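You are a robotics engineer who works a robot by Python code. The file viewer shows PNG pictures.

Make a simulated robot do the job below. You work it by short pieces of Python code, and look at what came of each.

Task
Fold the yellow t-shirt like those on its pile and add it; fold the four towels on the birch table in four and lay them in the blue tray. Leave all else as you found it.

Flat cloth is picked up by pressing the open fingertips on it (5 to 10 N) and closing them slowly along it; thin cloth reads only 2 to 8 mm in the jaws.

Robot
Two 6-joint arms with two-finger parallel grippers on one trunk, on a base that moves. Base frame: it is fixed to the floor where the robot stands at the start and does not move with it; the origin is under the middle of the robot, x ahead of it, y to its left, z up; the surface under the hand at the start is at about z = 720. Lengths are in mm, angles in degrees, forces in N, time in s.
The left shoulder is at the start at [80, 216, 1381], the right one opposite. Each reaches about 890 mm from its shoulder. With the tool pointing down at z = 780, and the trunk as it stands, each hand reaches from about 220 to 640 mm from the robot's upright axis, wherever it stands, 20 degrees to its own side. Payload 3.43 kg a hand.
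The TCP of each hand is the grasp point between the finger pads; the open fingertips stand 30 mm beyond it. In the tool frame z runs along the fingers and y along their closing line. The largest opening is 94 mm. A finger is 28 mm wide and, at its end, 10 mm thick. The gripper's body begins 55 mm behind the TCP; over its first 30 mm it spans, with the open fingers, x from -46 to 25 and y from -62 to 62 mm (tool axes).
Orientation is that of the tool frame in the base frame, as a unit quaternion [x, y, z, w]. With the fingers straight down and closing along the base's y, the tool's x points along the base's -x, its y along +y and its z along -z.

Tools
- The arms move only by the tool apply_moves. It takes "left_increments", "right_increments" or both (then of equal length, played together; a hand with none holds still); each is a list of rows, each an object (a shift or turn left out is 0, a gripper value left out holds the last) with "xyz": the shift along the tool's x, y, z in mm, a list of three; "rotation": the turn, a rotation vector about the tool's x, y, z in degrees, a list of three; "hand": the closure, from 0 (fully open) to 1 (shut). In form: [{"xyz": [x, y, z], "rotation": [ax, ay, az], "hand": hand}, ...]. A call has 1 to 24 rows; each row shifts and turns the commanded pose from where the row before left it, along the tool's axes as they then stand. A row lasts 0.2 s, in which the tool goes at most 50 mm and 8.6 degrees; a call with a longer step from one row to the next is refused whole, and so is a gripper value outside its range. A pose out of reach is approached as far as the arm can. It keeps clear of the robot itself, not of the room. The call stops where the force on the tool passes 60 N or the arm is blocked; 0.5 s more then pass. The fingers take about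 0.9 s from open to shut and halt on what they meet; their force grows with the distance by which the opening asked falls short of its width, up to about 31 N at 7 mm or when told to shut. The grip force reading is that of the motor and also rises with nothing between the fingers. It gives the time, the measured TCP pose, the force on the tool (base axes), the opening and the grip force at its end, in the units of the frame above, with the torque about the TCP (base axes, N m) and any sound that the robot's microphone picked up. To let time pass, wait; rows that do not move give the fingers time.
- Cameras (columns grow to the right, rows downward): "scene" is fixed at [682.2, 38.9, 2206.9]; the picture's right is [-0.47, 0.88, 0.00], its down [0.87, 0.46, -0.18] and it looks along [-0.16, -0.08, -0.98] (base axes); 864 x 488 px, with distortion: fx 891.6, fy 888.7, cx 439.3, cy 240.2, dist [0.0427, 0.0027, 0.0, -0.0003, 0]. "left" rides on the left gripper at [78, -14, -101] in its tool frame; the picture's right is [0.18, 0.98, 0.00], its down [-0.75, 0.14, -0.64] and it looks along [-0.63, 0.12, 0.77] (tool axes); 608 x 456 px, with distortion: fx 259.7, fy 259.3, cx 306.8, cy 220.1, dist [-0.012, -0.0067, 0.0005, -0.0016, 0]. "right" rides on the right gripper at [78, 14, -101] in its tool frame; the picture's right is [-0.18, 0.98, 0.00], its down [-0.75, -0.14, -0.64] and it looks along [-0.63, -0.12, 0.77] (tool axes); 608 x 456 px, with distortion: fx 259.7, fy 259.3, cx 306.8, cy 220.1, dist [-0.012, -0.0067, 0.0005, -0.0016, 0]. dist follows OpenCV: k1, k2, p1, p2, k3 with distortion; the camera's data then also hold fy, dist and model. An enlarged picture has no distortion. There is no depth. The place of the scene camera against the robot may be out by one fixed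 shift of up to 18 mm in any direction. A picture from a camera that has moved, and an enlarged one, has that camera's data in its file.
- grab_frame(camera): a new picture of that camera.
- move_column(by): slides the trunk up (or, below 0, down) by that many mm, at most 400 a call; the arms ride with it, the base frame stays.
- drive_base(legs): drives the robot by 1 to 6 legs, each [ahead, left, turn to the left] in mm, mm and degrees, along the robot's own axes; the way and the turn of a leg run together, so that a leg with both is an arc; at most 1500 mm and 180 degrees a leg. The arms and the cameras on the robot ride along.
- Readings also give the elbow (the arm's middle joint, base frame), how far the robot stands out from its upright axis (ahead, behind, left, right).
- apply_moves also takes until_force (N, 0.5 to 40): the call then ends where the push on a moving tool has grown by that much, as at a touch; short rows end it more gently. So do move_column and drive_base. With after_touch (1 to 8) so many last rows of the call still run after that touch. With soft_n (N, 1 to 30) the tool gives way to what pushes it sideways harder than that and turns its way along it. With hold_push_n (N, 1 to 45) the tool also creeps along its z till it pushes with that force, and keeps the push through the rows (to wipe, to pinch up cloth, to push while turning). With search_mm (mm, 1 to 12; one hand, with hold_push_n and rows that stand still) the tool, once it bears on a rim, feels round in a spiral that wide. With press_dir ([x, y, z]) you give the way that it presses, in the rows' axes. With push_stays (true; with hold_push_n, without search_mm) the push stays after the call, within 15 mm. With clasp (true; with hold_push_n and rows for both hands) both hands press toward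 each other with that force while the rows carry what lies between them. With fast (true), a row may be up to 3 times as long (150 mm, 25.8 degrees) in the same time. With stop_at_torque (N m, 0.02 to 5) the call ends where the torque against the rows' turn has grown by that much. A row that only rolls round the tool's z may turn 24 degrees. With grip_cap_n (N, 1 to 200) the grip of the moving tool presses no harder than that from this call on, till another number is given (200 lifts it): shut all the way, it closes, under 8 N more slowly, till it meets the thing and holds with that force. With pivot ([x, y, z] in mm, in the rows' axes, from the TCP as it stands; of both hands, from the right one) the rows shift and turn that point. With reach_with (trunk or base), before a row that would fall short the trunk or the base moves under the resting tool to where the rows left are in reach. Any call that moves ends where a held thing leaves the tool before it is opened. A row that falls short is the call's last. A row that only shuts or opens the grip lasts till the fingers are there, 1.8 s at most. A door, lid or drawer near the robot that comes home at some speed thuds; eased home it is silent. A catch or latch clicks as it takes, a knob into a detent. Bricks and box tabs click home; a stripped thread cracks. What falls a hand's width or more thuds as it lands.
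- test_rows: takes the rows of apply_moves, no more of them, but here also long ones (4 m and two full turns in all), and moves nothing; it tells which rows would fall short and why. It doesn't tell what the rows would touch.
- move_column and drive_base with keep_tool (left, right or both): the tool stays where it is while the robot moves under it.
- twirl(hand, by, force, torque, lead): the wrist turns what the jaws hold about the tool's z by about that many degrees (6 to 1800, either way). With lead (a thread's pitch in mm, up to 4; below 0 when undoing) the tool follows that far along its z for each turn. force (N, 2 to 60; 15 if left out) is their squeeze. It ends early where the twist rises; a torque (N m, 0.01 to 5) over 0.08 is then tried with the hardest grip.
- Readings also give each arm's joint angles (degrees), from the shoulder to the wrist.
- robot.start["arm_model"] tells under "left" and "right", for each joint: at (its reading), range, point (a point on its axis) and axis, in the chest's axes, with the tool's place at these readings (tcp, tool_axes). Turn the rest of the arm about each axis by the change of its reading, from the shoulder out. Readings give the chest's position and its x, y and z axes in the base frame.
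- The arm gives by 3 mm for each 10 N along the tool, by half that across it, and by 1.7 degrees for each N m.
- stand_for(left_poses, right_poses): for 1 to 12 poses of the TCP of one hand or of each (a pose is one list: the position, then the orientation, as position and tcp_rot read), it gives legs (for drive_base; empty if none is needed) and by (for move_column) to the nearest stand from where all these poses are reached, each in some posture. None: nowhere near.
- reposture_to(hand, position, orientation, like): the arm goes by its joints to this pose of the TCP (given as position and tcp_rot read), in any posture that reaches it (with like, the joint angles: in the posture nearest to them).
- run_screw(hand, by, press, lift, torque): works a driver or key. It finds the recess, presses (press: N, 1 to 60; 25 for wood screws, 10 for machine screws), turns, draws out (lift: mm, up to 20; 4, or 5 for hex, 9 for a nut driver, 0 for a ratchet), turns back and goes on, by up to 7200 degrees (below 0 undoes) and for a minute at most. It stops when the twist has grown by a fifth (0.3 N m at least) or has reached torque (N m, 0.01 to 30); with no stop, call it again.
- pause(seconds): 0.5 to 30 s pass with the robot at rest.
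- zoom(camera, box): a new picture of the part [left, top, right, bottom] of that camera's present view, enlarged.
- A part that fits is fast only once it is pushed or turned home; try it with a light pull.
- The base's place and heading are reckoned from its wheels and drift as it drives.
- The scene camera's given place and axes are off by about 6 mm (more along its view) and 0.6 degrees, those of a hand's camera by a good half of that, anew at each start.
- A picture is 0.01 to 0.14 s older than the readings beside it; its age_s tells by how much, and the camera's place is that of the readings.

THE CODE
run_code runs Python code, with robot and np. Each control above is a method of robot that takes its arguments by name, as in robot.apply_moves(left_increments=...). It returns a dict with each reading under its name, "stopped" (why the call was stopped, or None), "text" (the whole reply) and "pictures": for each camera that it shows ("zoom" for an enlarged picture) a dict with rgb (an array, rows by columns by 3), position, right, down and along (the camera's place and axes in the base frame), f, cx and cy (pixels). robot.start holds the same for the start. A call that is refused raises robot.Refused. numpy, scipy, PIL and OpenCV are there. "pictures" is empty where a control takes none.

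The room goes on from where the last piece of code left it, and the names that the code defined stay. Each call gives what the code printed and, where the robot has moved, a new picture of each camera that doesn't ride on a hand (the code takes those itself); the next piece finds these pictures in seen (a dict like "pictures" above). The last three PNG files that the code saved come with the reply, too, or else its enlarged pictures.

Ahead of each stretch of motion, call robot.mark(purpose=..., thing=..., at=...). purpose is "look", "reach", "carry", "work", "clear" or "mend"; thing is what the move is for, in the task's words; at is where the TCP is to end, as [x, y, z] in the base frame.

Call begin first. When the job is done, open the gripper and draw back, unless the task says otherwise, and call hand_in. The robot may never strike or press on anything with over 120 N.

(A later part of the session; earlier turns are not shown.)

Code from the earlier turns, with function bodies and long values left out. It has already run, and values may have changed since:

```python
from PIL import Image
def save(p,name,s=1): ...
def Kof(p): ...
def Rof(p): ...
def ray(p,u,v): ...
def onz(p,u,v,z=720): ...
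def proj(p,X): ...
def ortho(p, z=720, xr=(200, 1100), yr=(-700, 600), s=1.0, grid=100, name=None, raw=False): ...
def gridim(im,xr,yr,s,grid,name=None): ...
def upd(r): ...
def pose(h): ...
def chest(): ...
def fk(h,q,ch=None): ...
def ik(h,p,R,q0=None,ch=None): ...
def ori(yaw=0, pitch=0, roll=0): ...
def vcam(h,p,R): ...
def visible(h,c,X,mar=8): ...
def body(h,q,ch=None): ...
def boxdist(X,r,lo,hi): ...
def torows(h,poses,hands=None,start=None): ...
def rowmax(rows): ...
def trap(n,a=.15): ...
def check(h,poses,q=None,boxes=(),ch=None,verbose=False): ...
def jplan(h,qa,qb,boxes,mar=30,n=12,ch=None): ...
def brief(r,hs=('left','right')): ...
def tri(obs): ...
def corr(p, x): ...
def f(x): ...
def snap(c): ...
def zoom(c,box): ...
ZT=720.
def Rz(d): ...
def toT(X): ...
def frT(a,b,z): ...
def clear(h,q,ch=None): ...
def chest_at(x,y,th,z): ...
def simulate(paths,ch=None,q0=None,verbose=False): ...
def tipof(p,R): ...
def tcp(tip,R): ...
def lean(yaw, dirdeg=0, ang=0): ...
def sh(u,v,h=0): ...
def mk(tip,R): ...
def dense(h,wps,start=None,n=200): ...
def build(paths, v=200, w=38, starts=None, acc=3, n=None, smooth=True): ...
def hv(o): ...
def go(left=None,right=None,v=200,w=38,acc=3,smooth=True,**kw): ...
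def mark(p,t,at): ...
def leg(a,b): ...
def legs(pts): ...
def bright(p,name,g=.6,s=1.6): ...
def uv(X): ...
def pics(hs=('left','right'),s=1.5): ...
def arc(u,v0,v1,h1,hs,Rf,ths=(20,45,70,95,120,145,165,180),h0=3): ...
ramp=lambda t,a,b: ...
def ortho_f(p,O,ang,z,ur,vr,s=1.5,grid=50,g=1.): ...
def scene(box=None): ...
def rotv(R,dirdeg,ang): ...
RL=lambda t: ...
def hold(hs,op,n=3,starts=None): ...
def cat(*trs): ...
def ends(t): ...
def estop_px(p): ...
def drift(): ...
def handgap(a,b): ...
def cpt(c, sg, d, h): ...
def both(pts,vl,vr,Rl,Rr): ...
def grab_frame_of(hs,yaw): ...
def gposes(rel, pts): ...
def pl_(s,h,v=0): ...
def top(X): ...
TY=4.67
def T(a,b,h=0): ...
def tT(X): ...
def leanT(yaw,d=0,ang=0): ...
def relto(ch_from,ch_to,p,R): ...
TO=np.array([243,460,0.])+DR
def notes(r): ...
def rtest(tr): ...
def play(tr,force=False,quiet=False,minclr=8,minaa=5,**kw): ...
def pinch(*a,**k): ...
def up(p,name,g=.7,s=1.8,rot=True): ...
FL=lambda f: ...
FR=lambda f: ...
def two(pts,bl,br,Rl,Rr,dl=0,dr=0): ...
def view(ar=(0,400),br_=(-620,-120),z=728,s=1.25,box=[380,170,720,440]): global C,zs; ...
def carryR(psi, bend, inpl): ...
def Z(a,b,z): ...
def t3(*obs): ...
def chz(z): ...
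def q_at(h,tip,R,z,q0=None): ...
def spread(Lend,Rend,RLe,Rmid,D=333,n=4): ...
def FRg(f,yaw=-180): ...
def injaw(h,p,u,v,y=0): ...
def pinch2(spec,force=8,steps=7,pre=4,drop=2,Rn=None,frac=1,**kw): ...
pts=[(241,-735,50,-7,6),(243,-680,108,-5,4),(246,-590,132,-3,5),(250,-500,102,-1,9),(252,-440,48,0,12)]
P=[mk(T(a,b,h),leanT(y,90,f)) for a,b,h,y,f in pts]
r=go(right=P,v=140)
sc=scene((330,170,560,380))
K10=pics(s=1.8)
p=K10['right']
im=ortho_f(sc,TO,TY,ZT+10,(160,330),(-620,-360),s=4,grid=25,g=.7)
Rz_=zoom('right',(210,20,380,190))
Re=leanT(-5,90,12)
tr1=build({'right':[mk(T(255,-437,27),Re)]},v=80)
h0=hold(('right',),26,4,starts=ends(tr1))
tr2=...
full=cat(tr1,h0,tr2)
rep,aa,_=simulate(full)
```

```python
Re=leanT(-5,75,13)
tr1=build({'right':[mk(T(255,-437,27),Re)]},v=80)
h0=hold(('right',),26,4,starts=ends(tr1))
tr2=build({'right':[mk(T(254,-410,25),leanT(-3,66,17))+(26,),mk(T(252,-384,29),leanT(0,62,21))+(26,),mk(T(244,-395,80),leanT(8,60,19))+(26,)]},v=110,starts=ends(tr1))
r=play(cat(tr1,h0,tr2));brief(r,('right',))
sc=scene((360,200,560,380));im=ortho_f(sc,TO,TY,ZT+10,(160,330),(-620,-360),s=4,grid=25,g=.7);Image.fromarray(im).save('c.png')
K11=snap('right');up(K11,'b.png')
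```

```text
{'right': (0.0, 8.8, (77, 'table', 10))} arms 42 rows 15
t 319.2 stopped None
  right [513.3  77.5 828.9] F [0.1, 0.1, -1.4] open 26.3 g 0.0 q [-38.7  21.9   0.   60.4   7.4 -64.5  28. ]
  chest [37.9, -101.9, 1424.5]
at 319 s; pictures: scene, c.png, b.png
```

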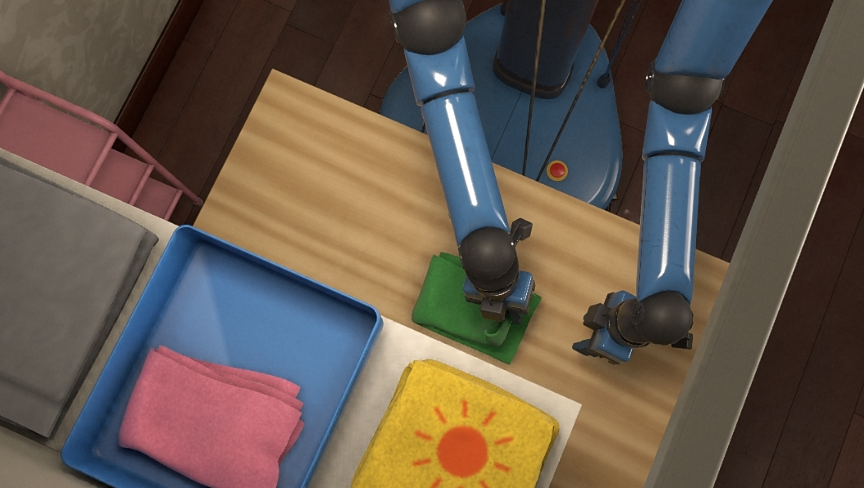

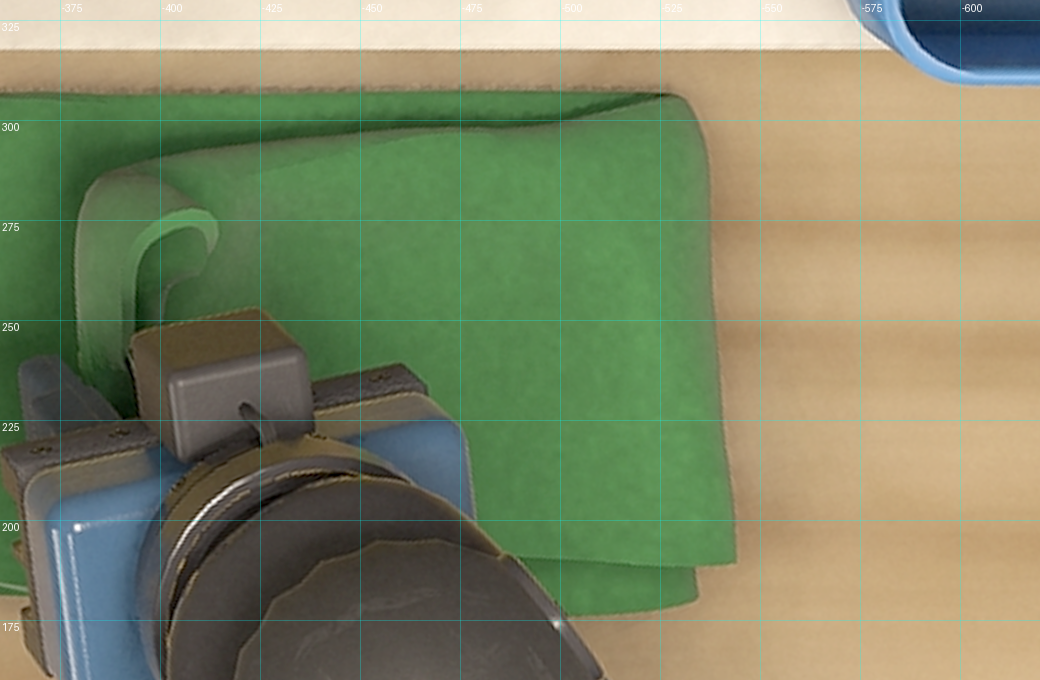

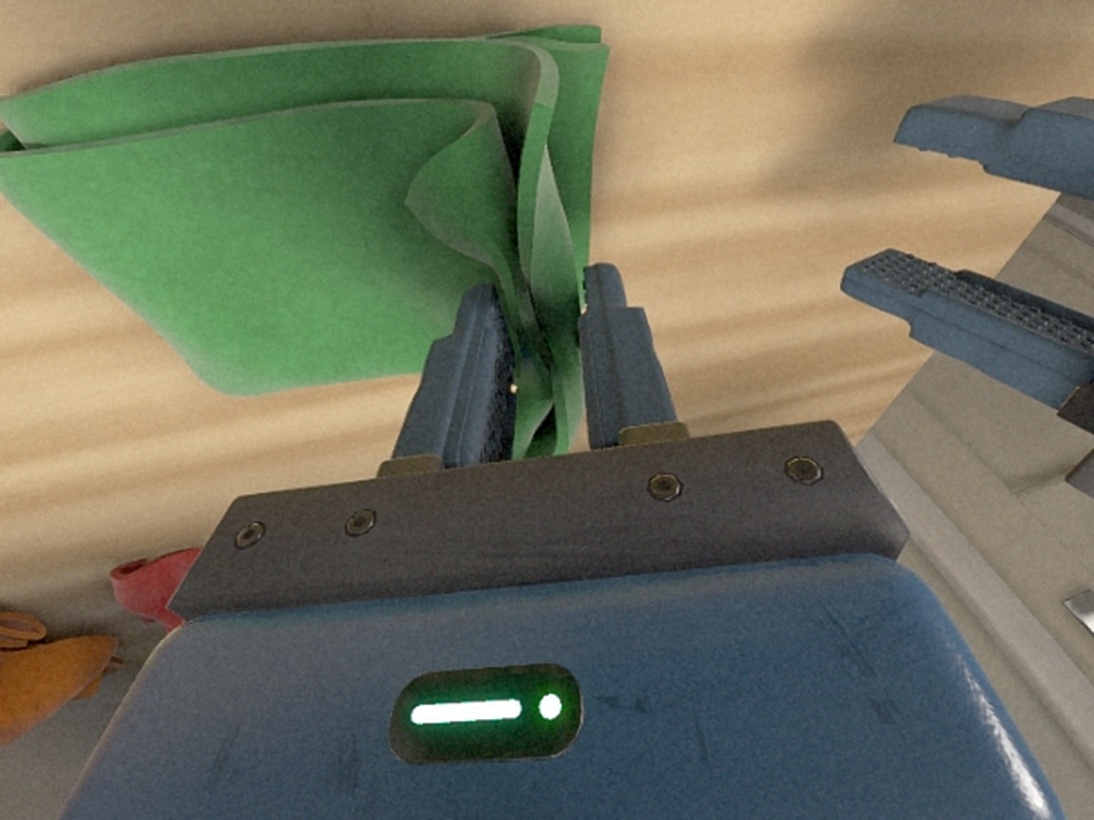

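```python
sc2=scene((460,270,560,370));up(sc2,'c.png',s=1.5,g=.6)
Rz_=zoom('right',(200,0,400,260));up(Rz_,'b.png',g=.6)
Lz=zoom('left',(200,130,420,280));up(Lz,'a.png',g=.6)
print(tT(tipof(*pose('right'))),tT(tipof(*pose('left'))))
```

```text
[ 243.8 -394.8   80.6] [ 225.8 -270.3   80.8]
at 319 s; pictures: c.png, b.png, a.png
```

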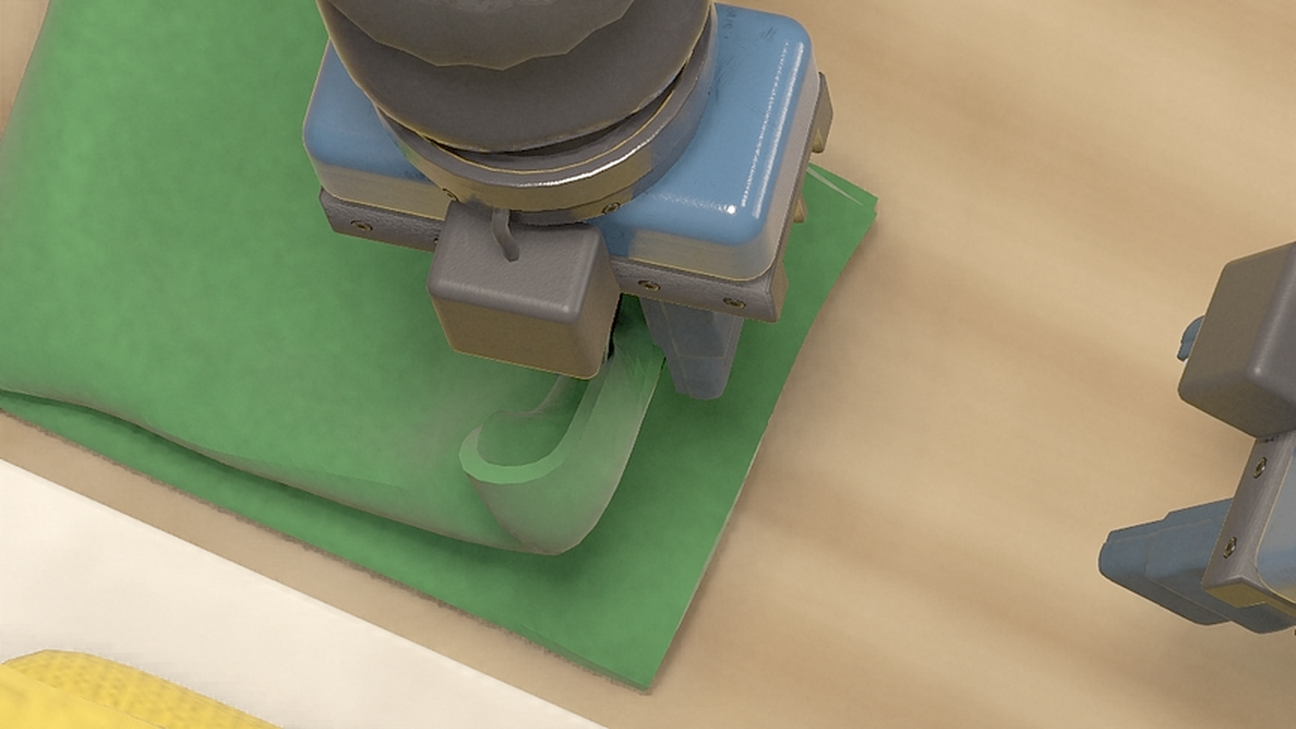

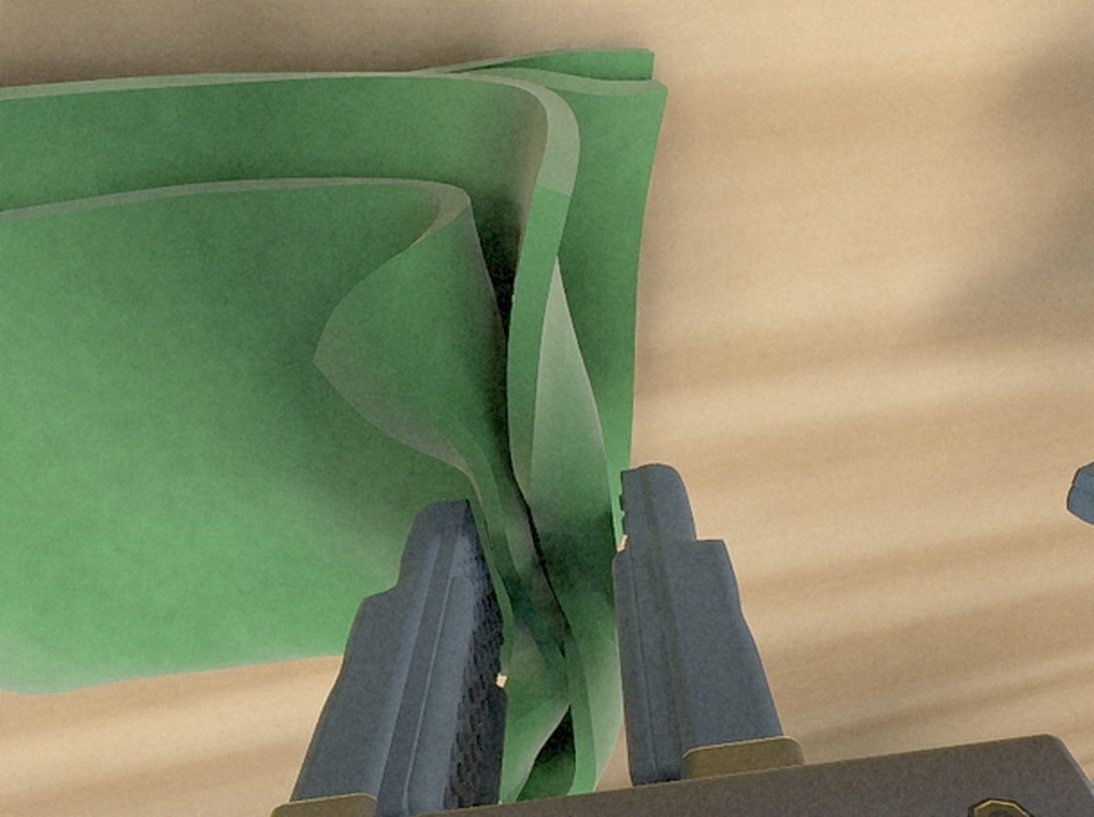

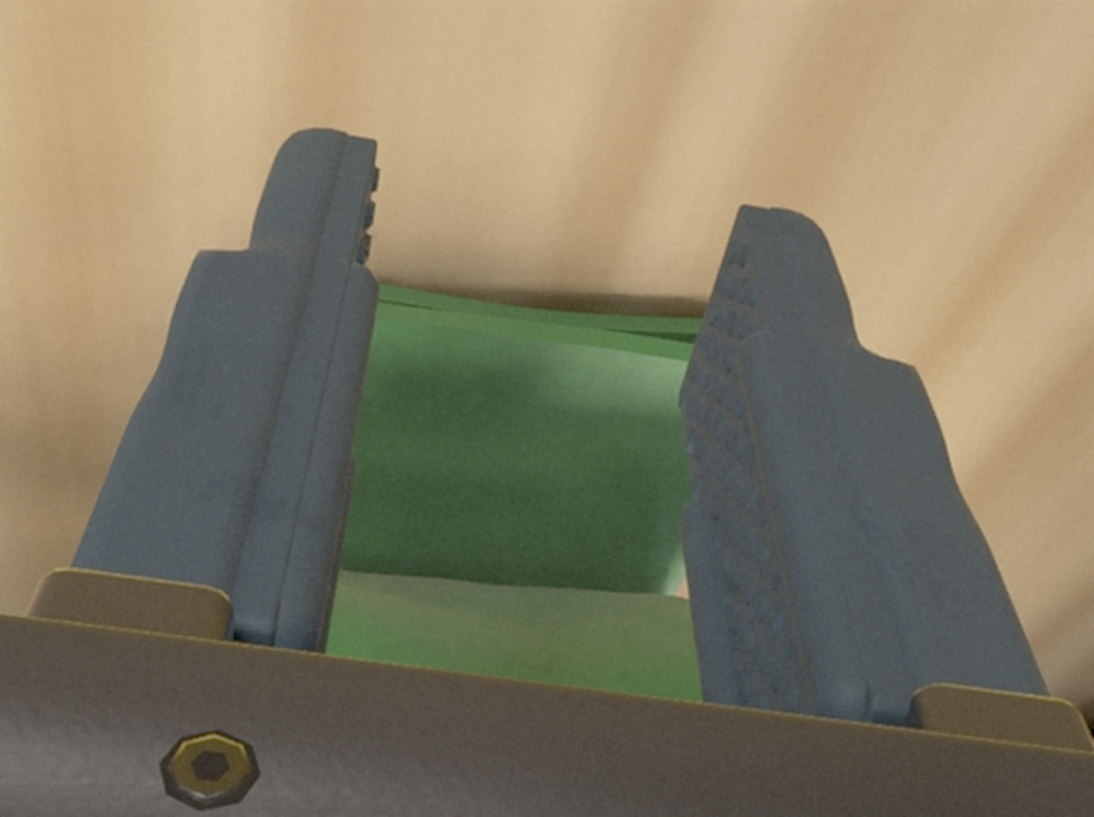

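```python
print([tT(onz(sc2,u/1.5,v/1.5,ZT+h)).round(0) for u,v,h in[(648,690,6),(877,205,6)]])
mark('mend','green towel: let go of the second fold',tcp(T(254,-399,32),leanT(-2,62,17)))
Re=leanT(-2,62,17)
tr1=build({'right':[mk(T(254,-399,33),Re)]},v=80)
h0=hold(('right',),70,5,starts=ends(tr1))
r=play(cat(tr1,h0));brief(r,('right',))
sc2=scene((460,270,560,370));up(sc2,'c.png',s=1.5,g=.6)
Rz_=zoom('right',(170,0,430,260));up(Rz_,'b.png',g=.6)
```

```text
[array([ 306., -354.,    6.]), array([ 183., -349.,    6.])]
{'right': (0.0, 5.8, (87, 'table', 10))} arms 45 rows 11
t 322.2 stopped None
  right [525.   74.9 780.9] F [-0.3, 0.5, 1.1] open 70.0 g 0.1 q [-37.5  29.7   0.   38.8   8.8 -53.2  35. ]
  chest [37.9, -101.8, 1424.5]
at 322 s; pictures: scene, c.png, b.png
```

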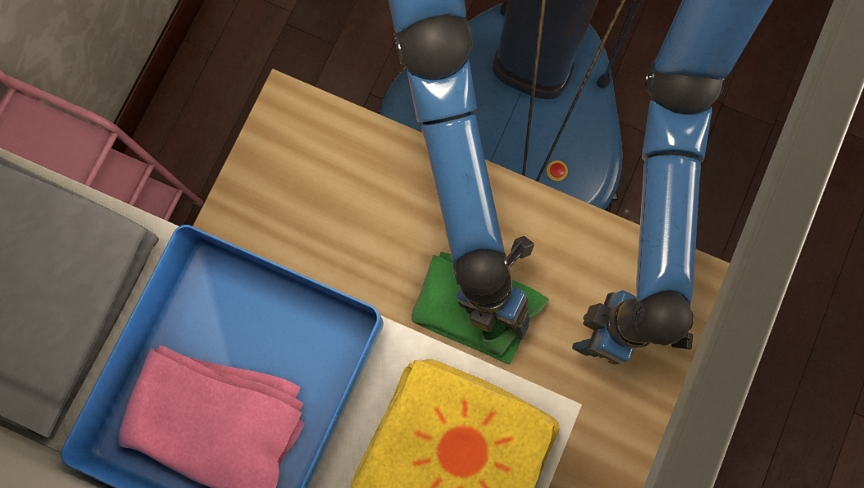

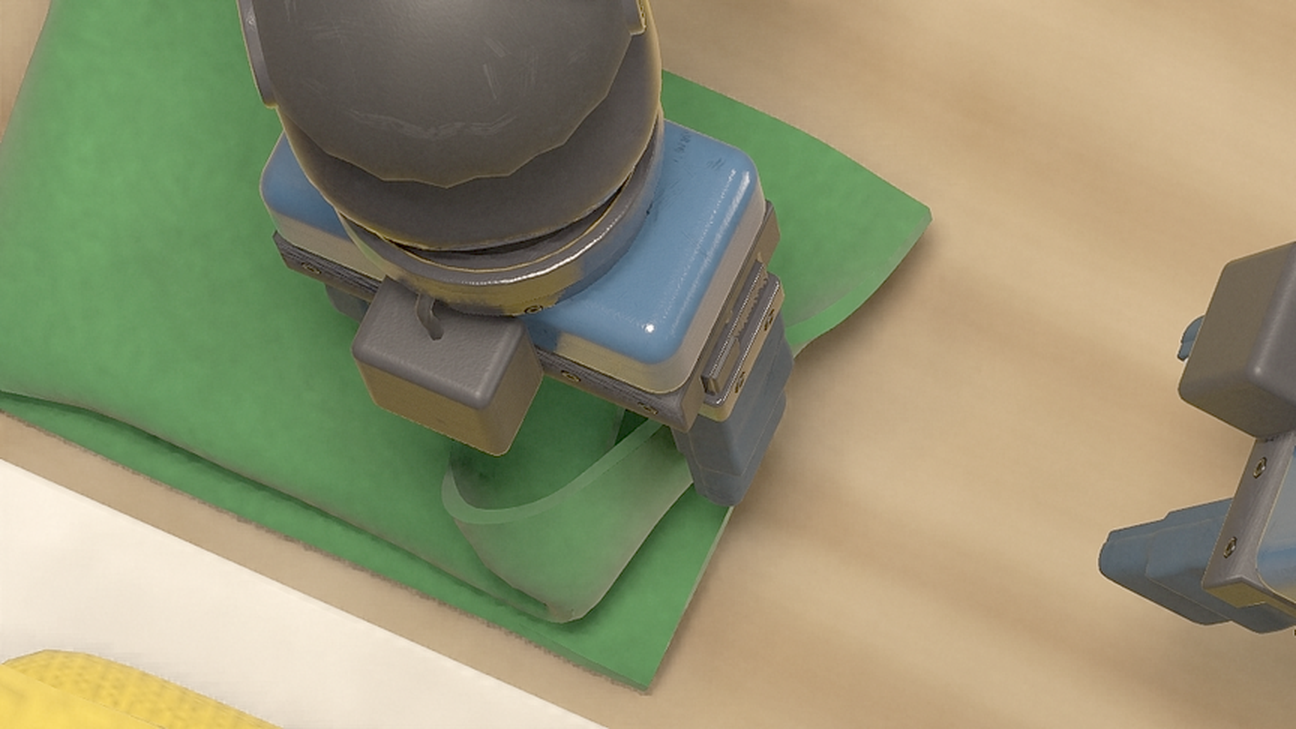

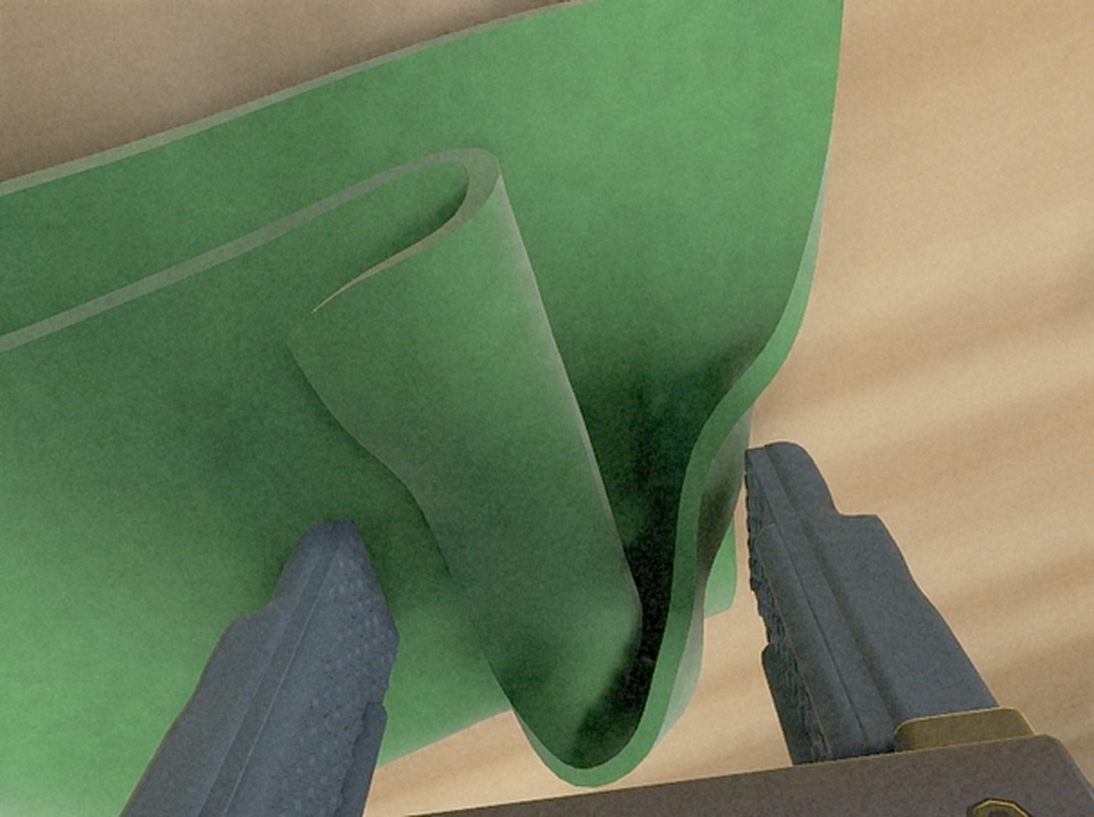

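```python
print('far V',t3((Rz_,590,778,1.8),(sc2,455,505,1.5)))
print('inner edge',t3((Rz_,690,480,1.8),(sc2,800,340,1.5)))
for u,v in[(290,340),(410,490),(500,690),(490,160),(635,600),(100,310)]:
    print((u,v),[tT(onz(Rz_,u/1.8,v/1.8,ZT+h)).round(0) for h in(20,30,40)])
P_,R_=pose('right')
for y in(-35,35):print(y,[tT(P_+R_@np.array([x,y,30])).round(0) for x in(-14,14)])
Lz=zoom('left',(200,130,420,280));up(Lz,'a.png',g=.6)
```

```text
far V (array([ 289.6, -409.2,   58.4]), [2.4, 2.4])
inner edge (array([ 229.2, -367.3,   55.1]), [11.8, 11.8])
(290, 340) [array([ 208., -429.,   20.]), array([ 204., -428.,   30.]), array([ 201., -427.,   40.])]
(410, 490) [array([ 239., -420.,   20.]), array([ 233., -420.,   30.]), array([ 227., -419.,   40.])]
(500, 690) [array([ 296., -418.,   20.]), array([ 286., -418.,   30.]), array([ 276., -418.,   40.])]
(490, 160) [array([ 193., -392.,   20.]), array([ 191., -393.,   30.]), array([ 188., -395.,   40.])]
(635, 600) [array([ 284., -382.,   20.]), array([ 274., -385.,   30.]), array([ 265., -387.,   40.])]
(100, 310) [array([ 196., -452.,   20.]), array([ 193., -449.,   30.]), array([ 191., -446.,   40.])]
-35 [array([ 268., -434.,   25.]), array([ 240., -432.,   21.])]
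35 [array([ 269., -366.,   43.]), array([ 241., -365.,   40.])]
at 322 s; pictures: a.png
```

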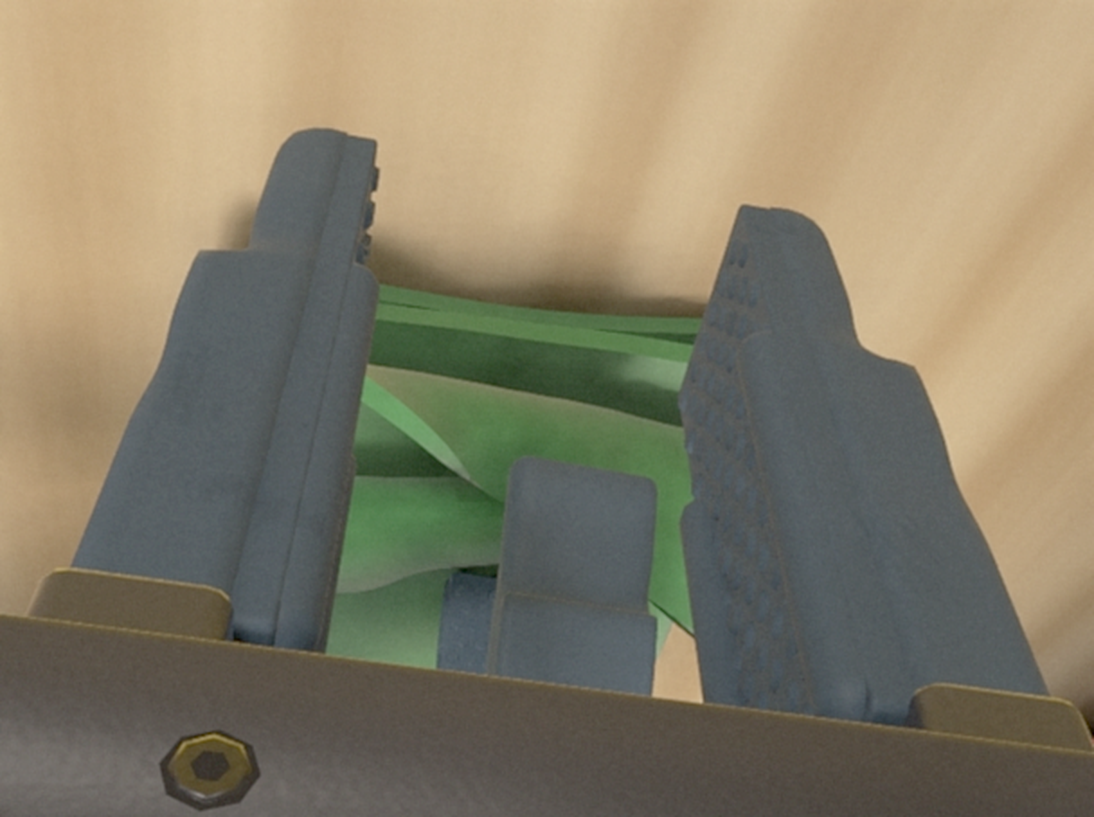

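```python
P={'right':[mk(T(271,-388,37),leanT(-2,58,21))+(70,),mk(T(274,-352,43),leanT(-2,60,28))+(62,),mk(T(272,-322,45),leanT(-2,62,34))+(56,),mk(T(262,-325,95),leanT(5,62,31))+(56,)],
   'left':[mk(T(228,-240,85),FL(8)),mk(T(231,-205,90),FL(8)),mk(T(234,-180,95),FL(8)),mk(T(236,-180,97),FL(8))]}
tr=build(P,v=110);rep,aa,_=simulate(tr);print(rep,aa,rtest(tr))
mark('work','green towel: brush the end flat',P['right'][2][0])
r=play(tr);brief(r,('right',))
sc=scene((380,220,580,390));up(sc,'c.png',s=1.5,g=.7)
K11=snap('right');up(K11,'b.png')
```

```text
{'right': {'err': np.float64(0.0), 'dq': np.float64(12.6), 'clr': (73, 'table', 4)}, 'left': {'err': np.float64(0.0), 'dq': np.float64(2.8), 'clr': (124, 'shelf', 0)}} 70 every row is in reach
{'right': (0.0, 12.6, (73, 'table', 4)), 'left': (0.0, 2.8, (124, 'shelf', 0))} arms 70 rows 9
t 324.4 stopped None
  right [523.8 143.8 841.3] F [0.7, -0.3, -1.4] open 56.0 g 0.1 q [-41.3  26.5   0.   52.1  13.8 -50.4  29.7]
  chest [38.1, -101.4, 1424.5]
at 324 s; pictures: scene, c.png, b.png
```

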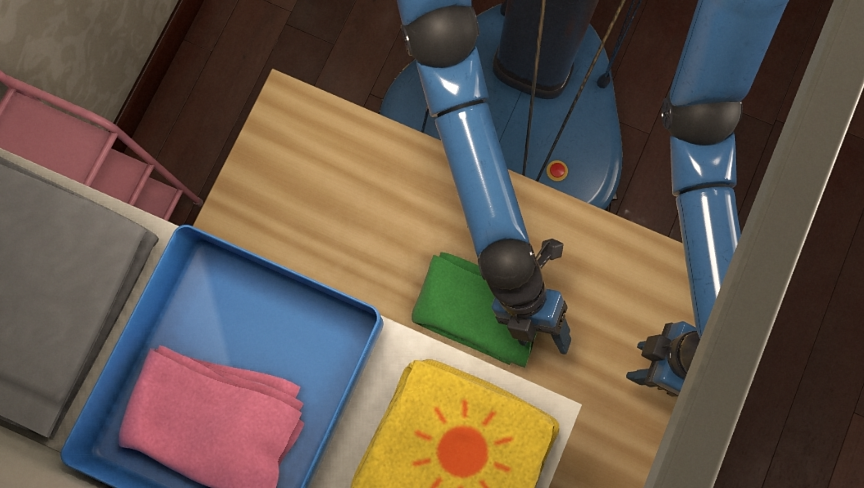

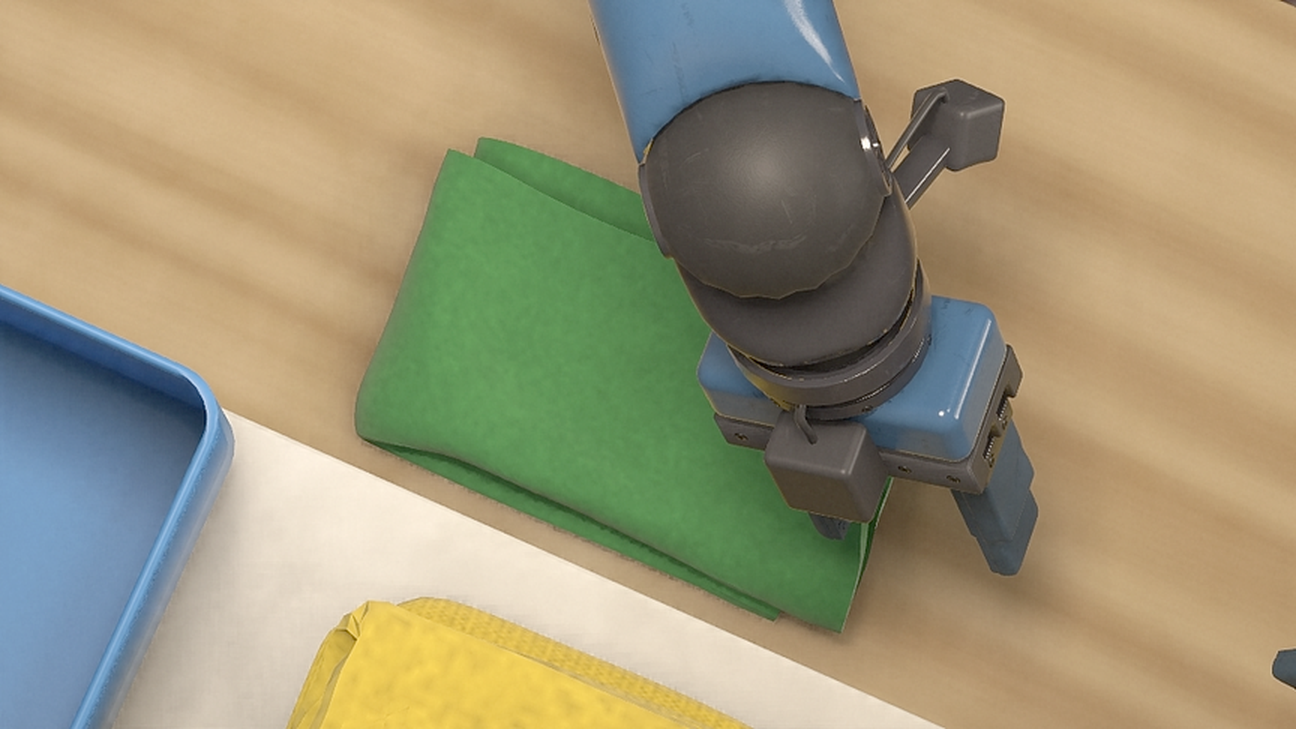

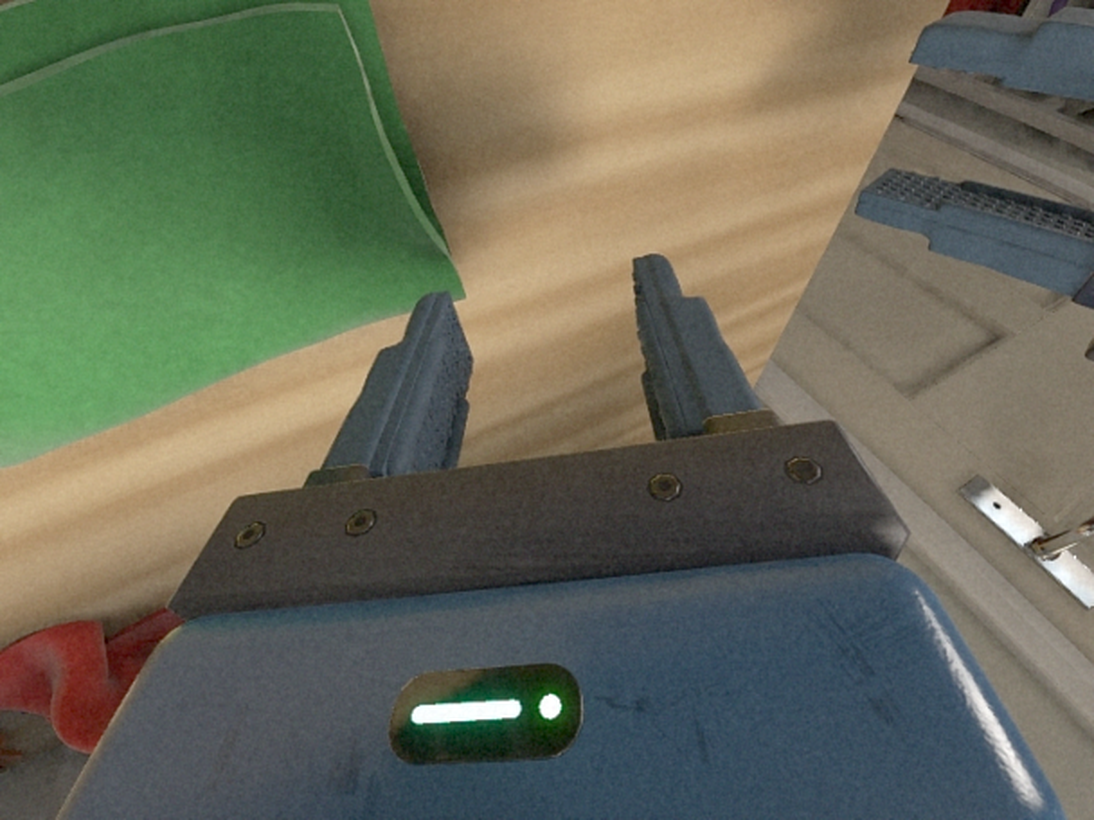

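```python
def CL(f,o=8): return rotv(leanT(-90,-90,o),TY,f)
def CR(f,o=12): return rotv(leanT(90,90,o),TY,f)
for z in(1424,1400,1380,1360,1340):
    print(z,'L',q_at('left',T(287,-381,6),CL(-12),z,[-10,20,0,60,0,-90,-80]),'R',q_at('right',T(287,-500,6),CR(-12),z,[-20,20,0,60,0,-90,-70]))
for z in(1509,):
  for a,zz,f in[(280,1340,45),(280,1340,60),(360,1320,35),(360,1320,50),(360,1215,15),(360,1215,25),(400,1180,15),(445,1135,5),(445,1135,12),(475,1135,12)]:
    print(a,zz,f,'L',q_at('left',Z(a,-608,zz),CL(f),z,[-30,20,0,100,0,-90,-60]),'R',q_at('right',Z(a,-727,zz),CR(f),z,[0,20,0,100,0,-90,-90]))
```

```text
1424 L (array([ -2.,  41.,   0.,  12.,   9., -65., -92.]), np.float64(4.7), 'shelf', 64) R (array([-23.,  42.,   0.,  12.,  18., -57., -75.]), np.float64(30.4), 'shelf', 70)
1400 L (array([ -2.,  34.,   0.,  32.,   9., -77., -90.]), np.float64(0.0), 'table', 64) R (array([-23.,  44.,   0.,  12.,  17., -61., -75.]), np.float64(18.2), 'shelf', 70)
1380 L (array([ -2.,  30.,   0.,  42.,   9., -84., -89.]), np.float64(0.0), 'table', 64) R (array([-23.,  46.,   0.,  12.,  17., -64., -74.]), np.float64(8.6), 'table', 67)
1360 L (array([ -2.,  28.,   0.,  50.,   8., -89., -88.]), np.float64(0.0), 'table', 64) R (array([-23.,  45.,   0.,  18.,  17., -70., -73.]), np.float64(0.0), 'table', 61)
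1340 L (array([ -2.,  27.,   0.,  56.,   8., -94., -87.]), np.float64(0.0), 'table', 64) R (array([-23.,  38.,   0.,  34.,  16., -80., -70.]), np.float64(0.0), 'table', 61)
280 1340 45 L (array([ -41.,   32.,    0.,  126.,  -23., -115.,  -70.]), np.float64(0.0), 'trayF', 146) R (array([   4.,   21.,    0.,  144.,   18., -115.,  -84.]), np.float64(18.8), 'trayF', 134)
280 1340 60 L (array([-45.,  23.,   0., 131., -31., -97., -70.]), np.float64(0.0), 'trayF', 140) R (array([   4.,   14.,    0.,  147.,   17., -102.,  -89.]), np.float64(9.2), 'trayF', 134)
360 1320 35 L (array([ -32.,   41.,    0.,  107.,  -12., -113.,  -68.]), np.float64(0.0), 'trayF', 109) R (array([   3.,   32.,    0.,  123.,   16., -115.,  -84.]), np.float64(17.0), 'trayF', 101)
360 1320 50 L (array([-35.,  32.,   0., 115., -19., -99., -70.]), np.float64(0.0), 'trayF', 105) R (array([   3.,   25.,    0.,  130.,   15., -105.,  -88.]), np.float64(0.0), 'trayF', 104)
360 1215 15 L (array([ -28.,   41.,    0.,   90.,    0., -114.,  -63.]), np.float64(0.0), 'trayF', 12) R (array([   2.,   30.,    0.,  106.,   15., -115.,  -84.]), np.float64(25.3), 'trayF', -1)
360 1215 25 L (array([ -30.,   35.,    0.,   98.,   -5., -107.,  -65.]), np.float64(0.0), 'trayF', 8) R (array([   2.,   27.,    0.,  112.,   14., -115.,  -86.]), np.float64(0.0), 'trayF', 7)
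400 1180 15 L (array([ -26.,   43.,    0.,   78.,    1., -104.,  -65.]), np.float64(0.0), 'trayF', 23) R (array([   2.,   35.,    0.,   93.,   14., -113.,  -86.]), np.float64(0.0), 'trayF', 23)
445 1135 5 L (array([-22.,  57.,   0.,  44.,   5., -93., -67.]), np.float64(0.0), 'shelf', 22) R (array([   1.,   46.,    0.,   65.,   13., -106.,  -88.]), np.float64(0.0), 'shelf', 21)
445 1135 12 L (array([-23.,  50.,   0.,  56.,   3., -93., -67.]), np.float64(0.0), 'shelf', 19) R (array([   2.,   41.,    0.,   74.,   13., -103.,  -89.]), np.float64(0.0), 'shelf', 18)
475 1135 12 L (array([-22.,  58.,   0.,  42.,   3., -85., -68.]), np.float64(0.0), 'shelf', 19) R (array([  1.,  46.,   0.,  64.,  12., -98., -90.]), np.float64(0.0), 'shelf', 18)
at 324 s; pictures: none, as the robot has not moved
```

```python
sp=scene((60,215,390,488));im=ortho_f(sp,TO,TY,1118,(330,645),(-810,-530),s=3.2,grid=25,g=.7);Image.fromarray(im).save('a.png')
sp2=scene((220,350,330,460));up(sp2,'b.png',s=1.5,g=.8)
```

```text
at 324 s; pictures: a.png, b.png
```

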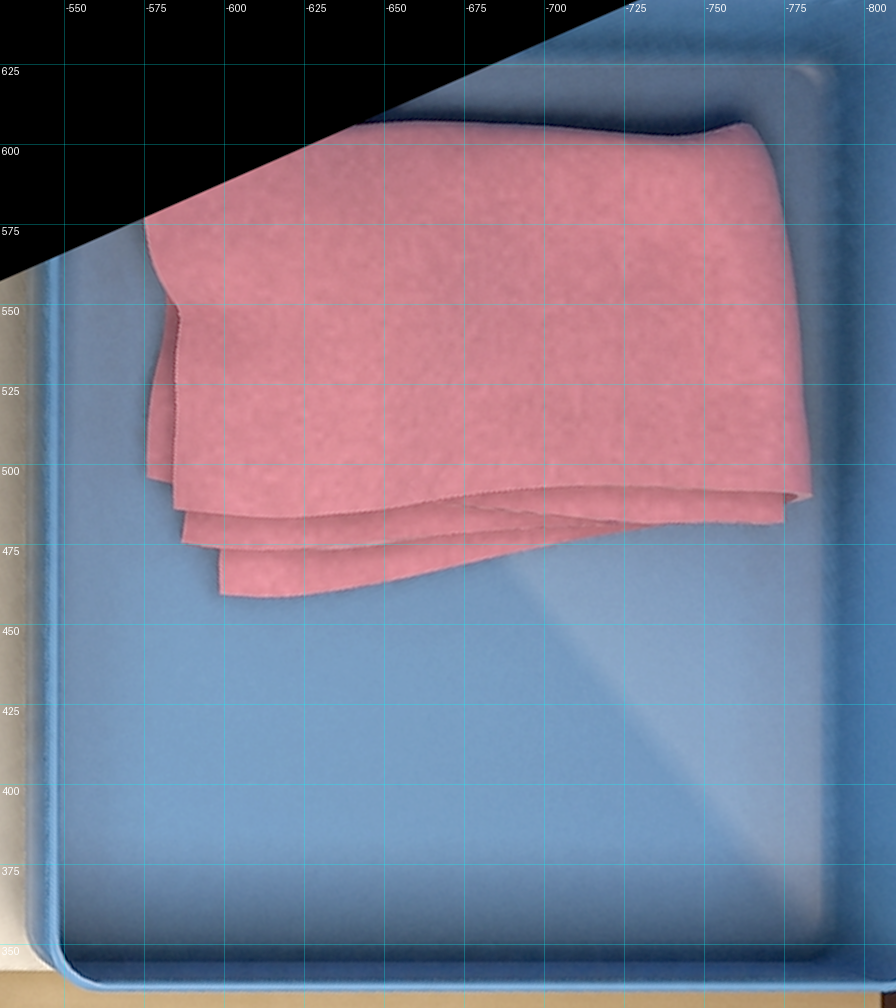

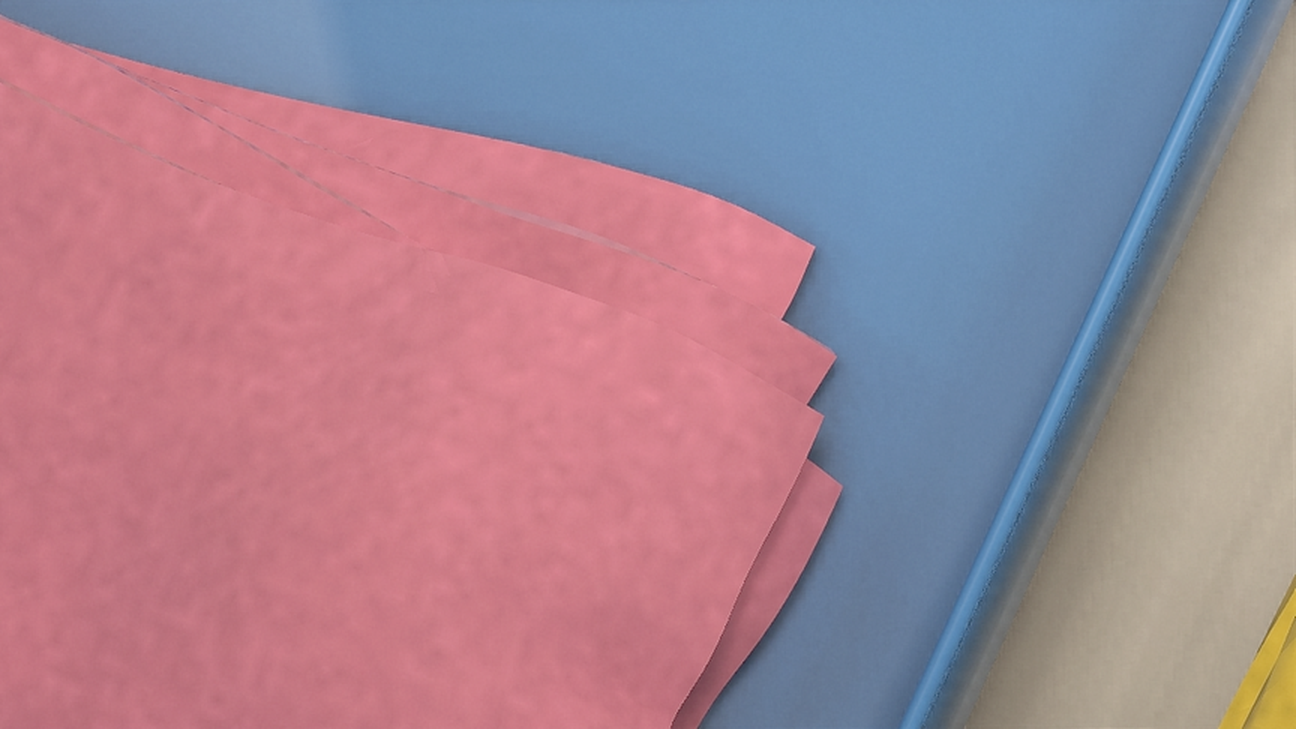

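```python
mark('reach','green towel: closed edge, both hands',tcp(T(287,-440,8),CL(-12)))
P={'right':[mk(T(250,-420,135),leanT(48,70,20))+(64,),mk(T(245,-500,142),CR(-2))+(64,)],
   'left':[mk(T(240,-265,125),FL(4))+(64,),mk(T(245,-378,142),CL(-2))+(64,)]}
r=go(**P,v=200,w=40)
r=upd(robot.move_column(by=-86));brief(r)
K12=pics(s=1.8)
ims=[ortho_f(K12[h],TO,TY,ZT+10,(160,340),(-570,-310),s=2.2,grid=25,g=.7) for h in('left','right')]
Image.fromarray(np.hstack(ims)).save('c.png')
```

```text
{'left': (0.0, 3.8, (39, 'shelf', 12)), 'right': (0.0, 9.4, (39, 'shelf', 12))} arms 40 rows 13
t 329.0 stopped None
  left [518.4 106.9 806.8] F [-0.4, 3.2, 2.2] open 64.1 g 0.0 q [  -2.2   10.5    0.    89.9    8.4 -101.5  -86. ]
  right [528.6 -24.8 804.7] F [-0.3, 0.0, 0.5] open 64.1 g 0.0 q [-26.4  19.    0.   77.1  12.  -92.5 -62.5]
  chest [37.6, -102.0, 1338.4]
at 329 s; pictures: scene, a.png, b.png, c.png
```

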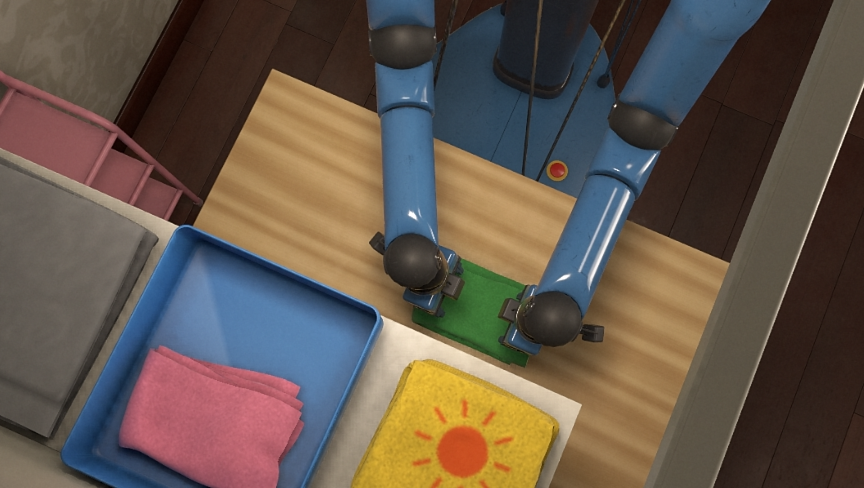

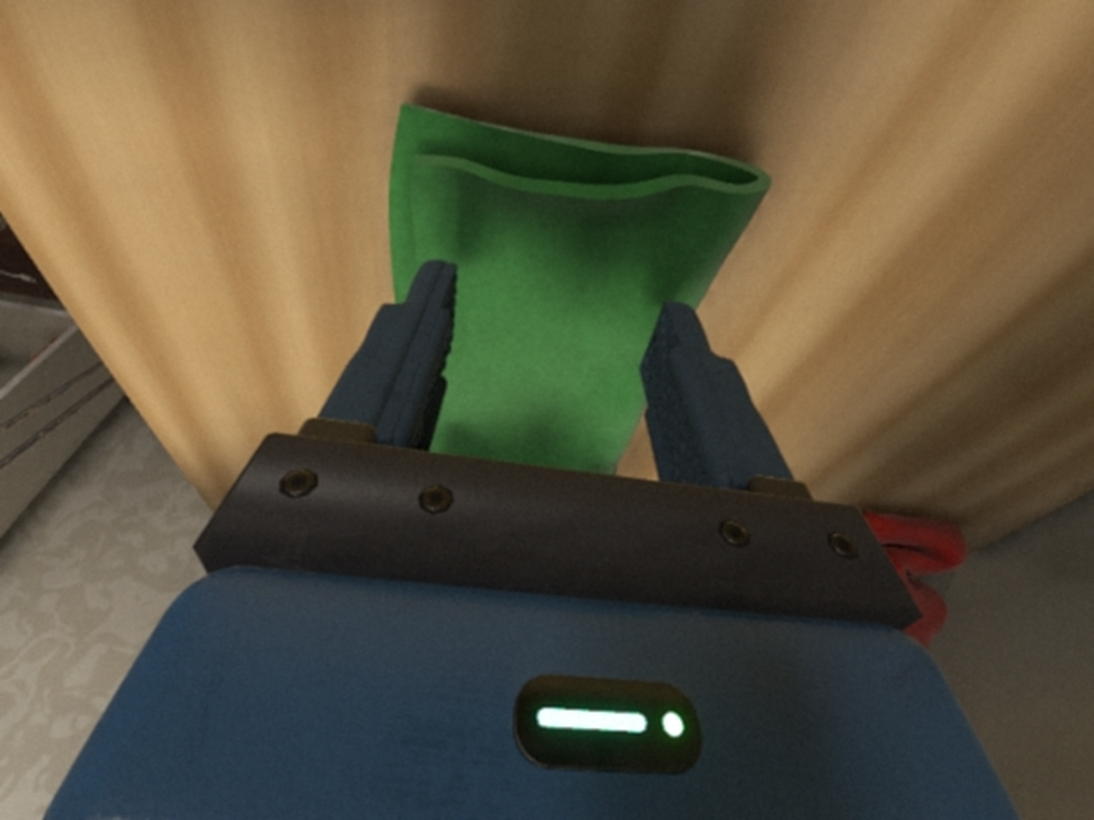

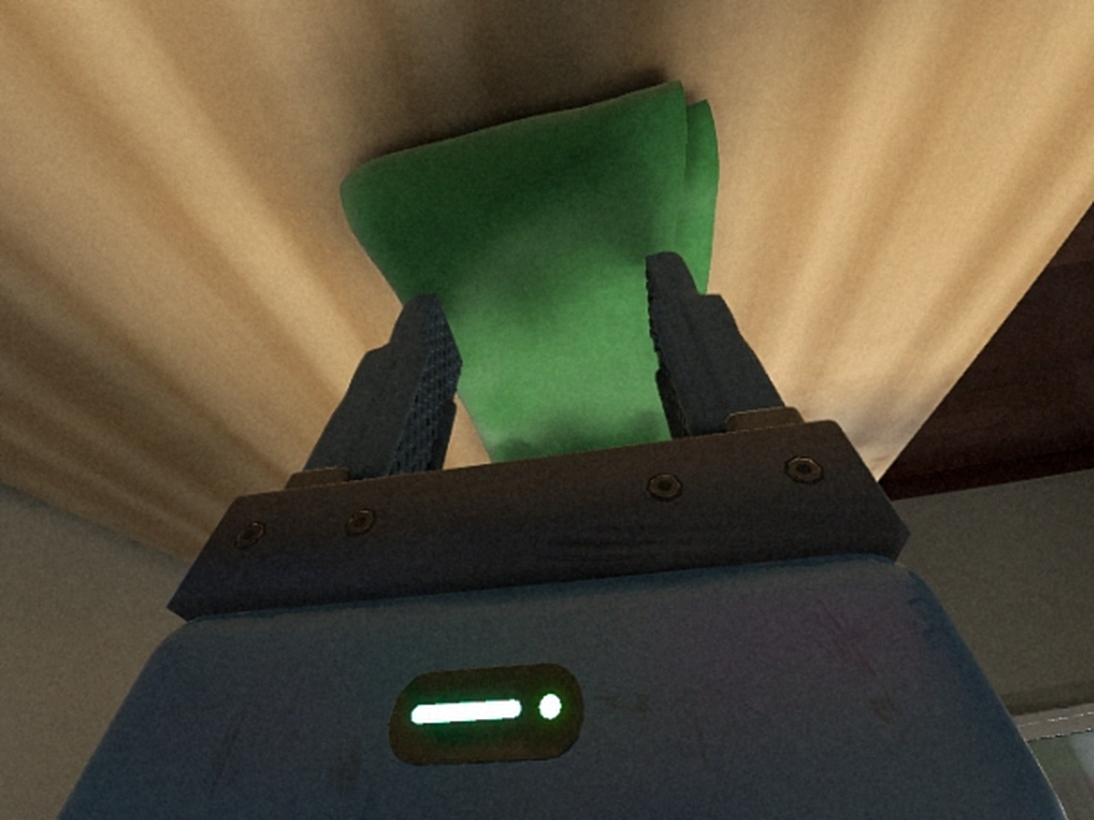

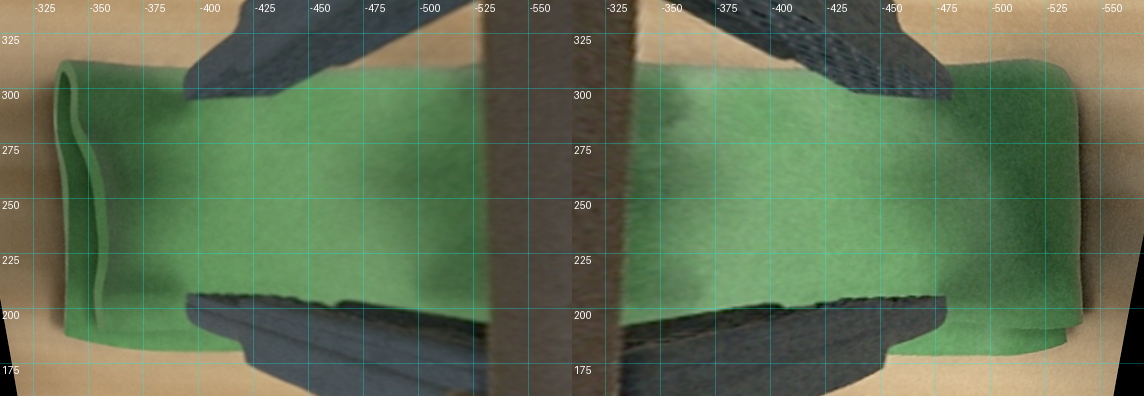

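```python
P={'left':[mk(T(278,-381,42),CL(-9))+(62,),mk(T(288,-381,17),CL(-13))+(62,)],'right':[mk(T(278,-498,42),CR(-9))+(62,),mk(T(288,-498,17),CR(-13))+(62,)]}
r=go(**P,v=100)
ua=T(-1,0,0)-T(0,0,0)
r=pinch2({'left':ua,'right':ua},force=9,steps=8,pre=5,drop=3,frac=.9);brief(r)
K13=pics(s=1.8);sc=scene((380,220,580,390));up(sc,'c.png',s=1.5,g=.7)
for h in('left','right'):print(tT(tipof(*pose(h))))
```

```text
{'left': (0.0, 8.3, (45, 'shelf', 2)), 'right': (0.0, 10.2, (48, 'shelf', 2))} arms 35 rows 6
t 333.9 stopped None
  left [543.4 105.5 762.5] F [2.6, -1.4, 9.6] open 13.7 g 28.0 q [ -2.4  22.3   0.   64.1   8.5 -98.7 -86.2]
  right [554.9 -17.6 762.6] F [3.8, 3.8, 9.9] open 10.9 g 30.8 q [-23.9  32.4   0.   47.   16.4 -85.8 -67.1]
  chest [36.7, -102.4, 1338.4]
[ 264.5 -381.9   13.5]
[ 266.3 -495.    14. ]
at 334 s; pictures: scene, a.png, b.png, c.png
```

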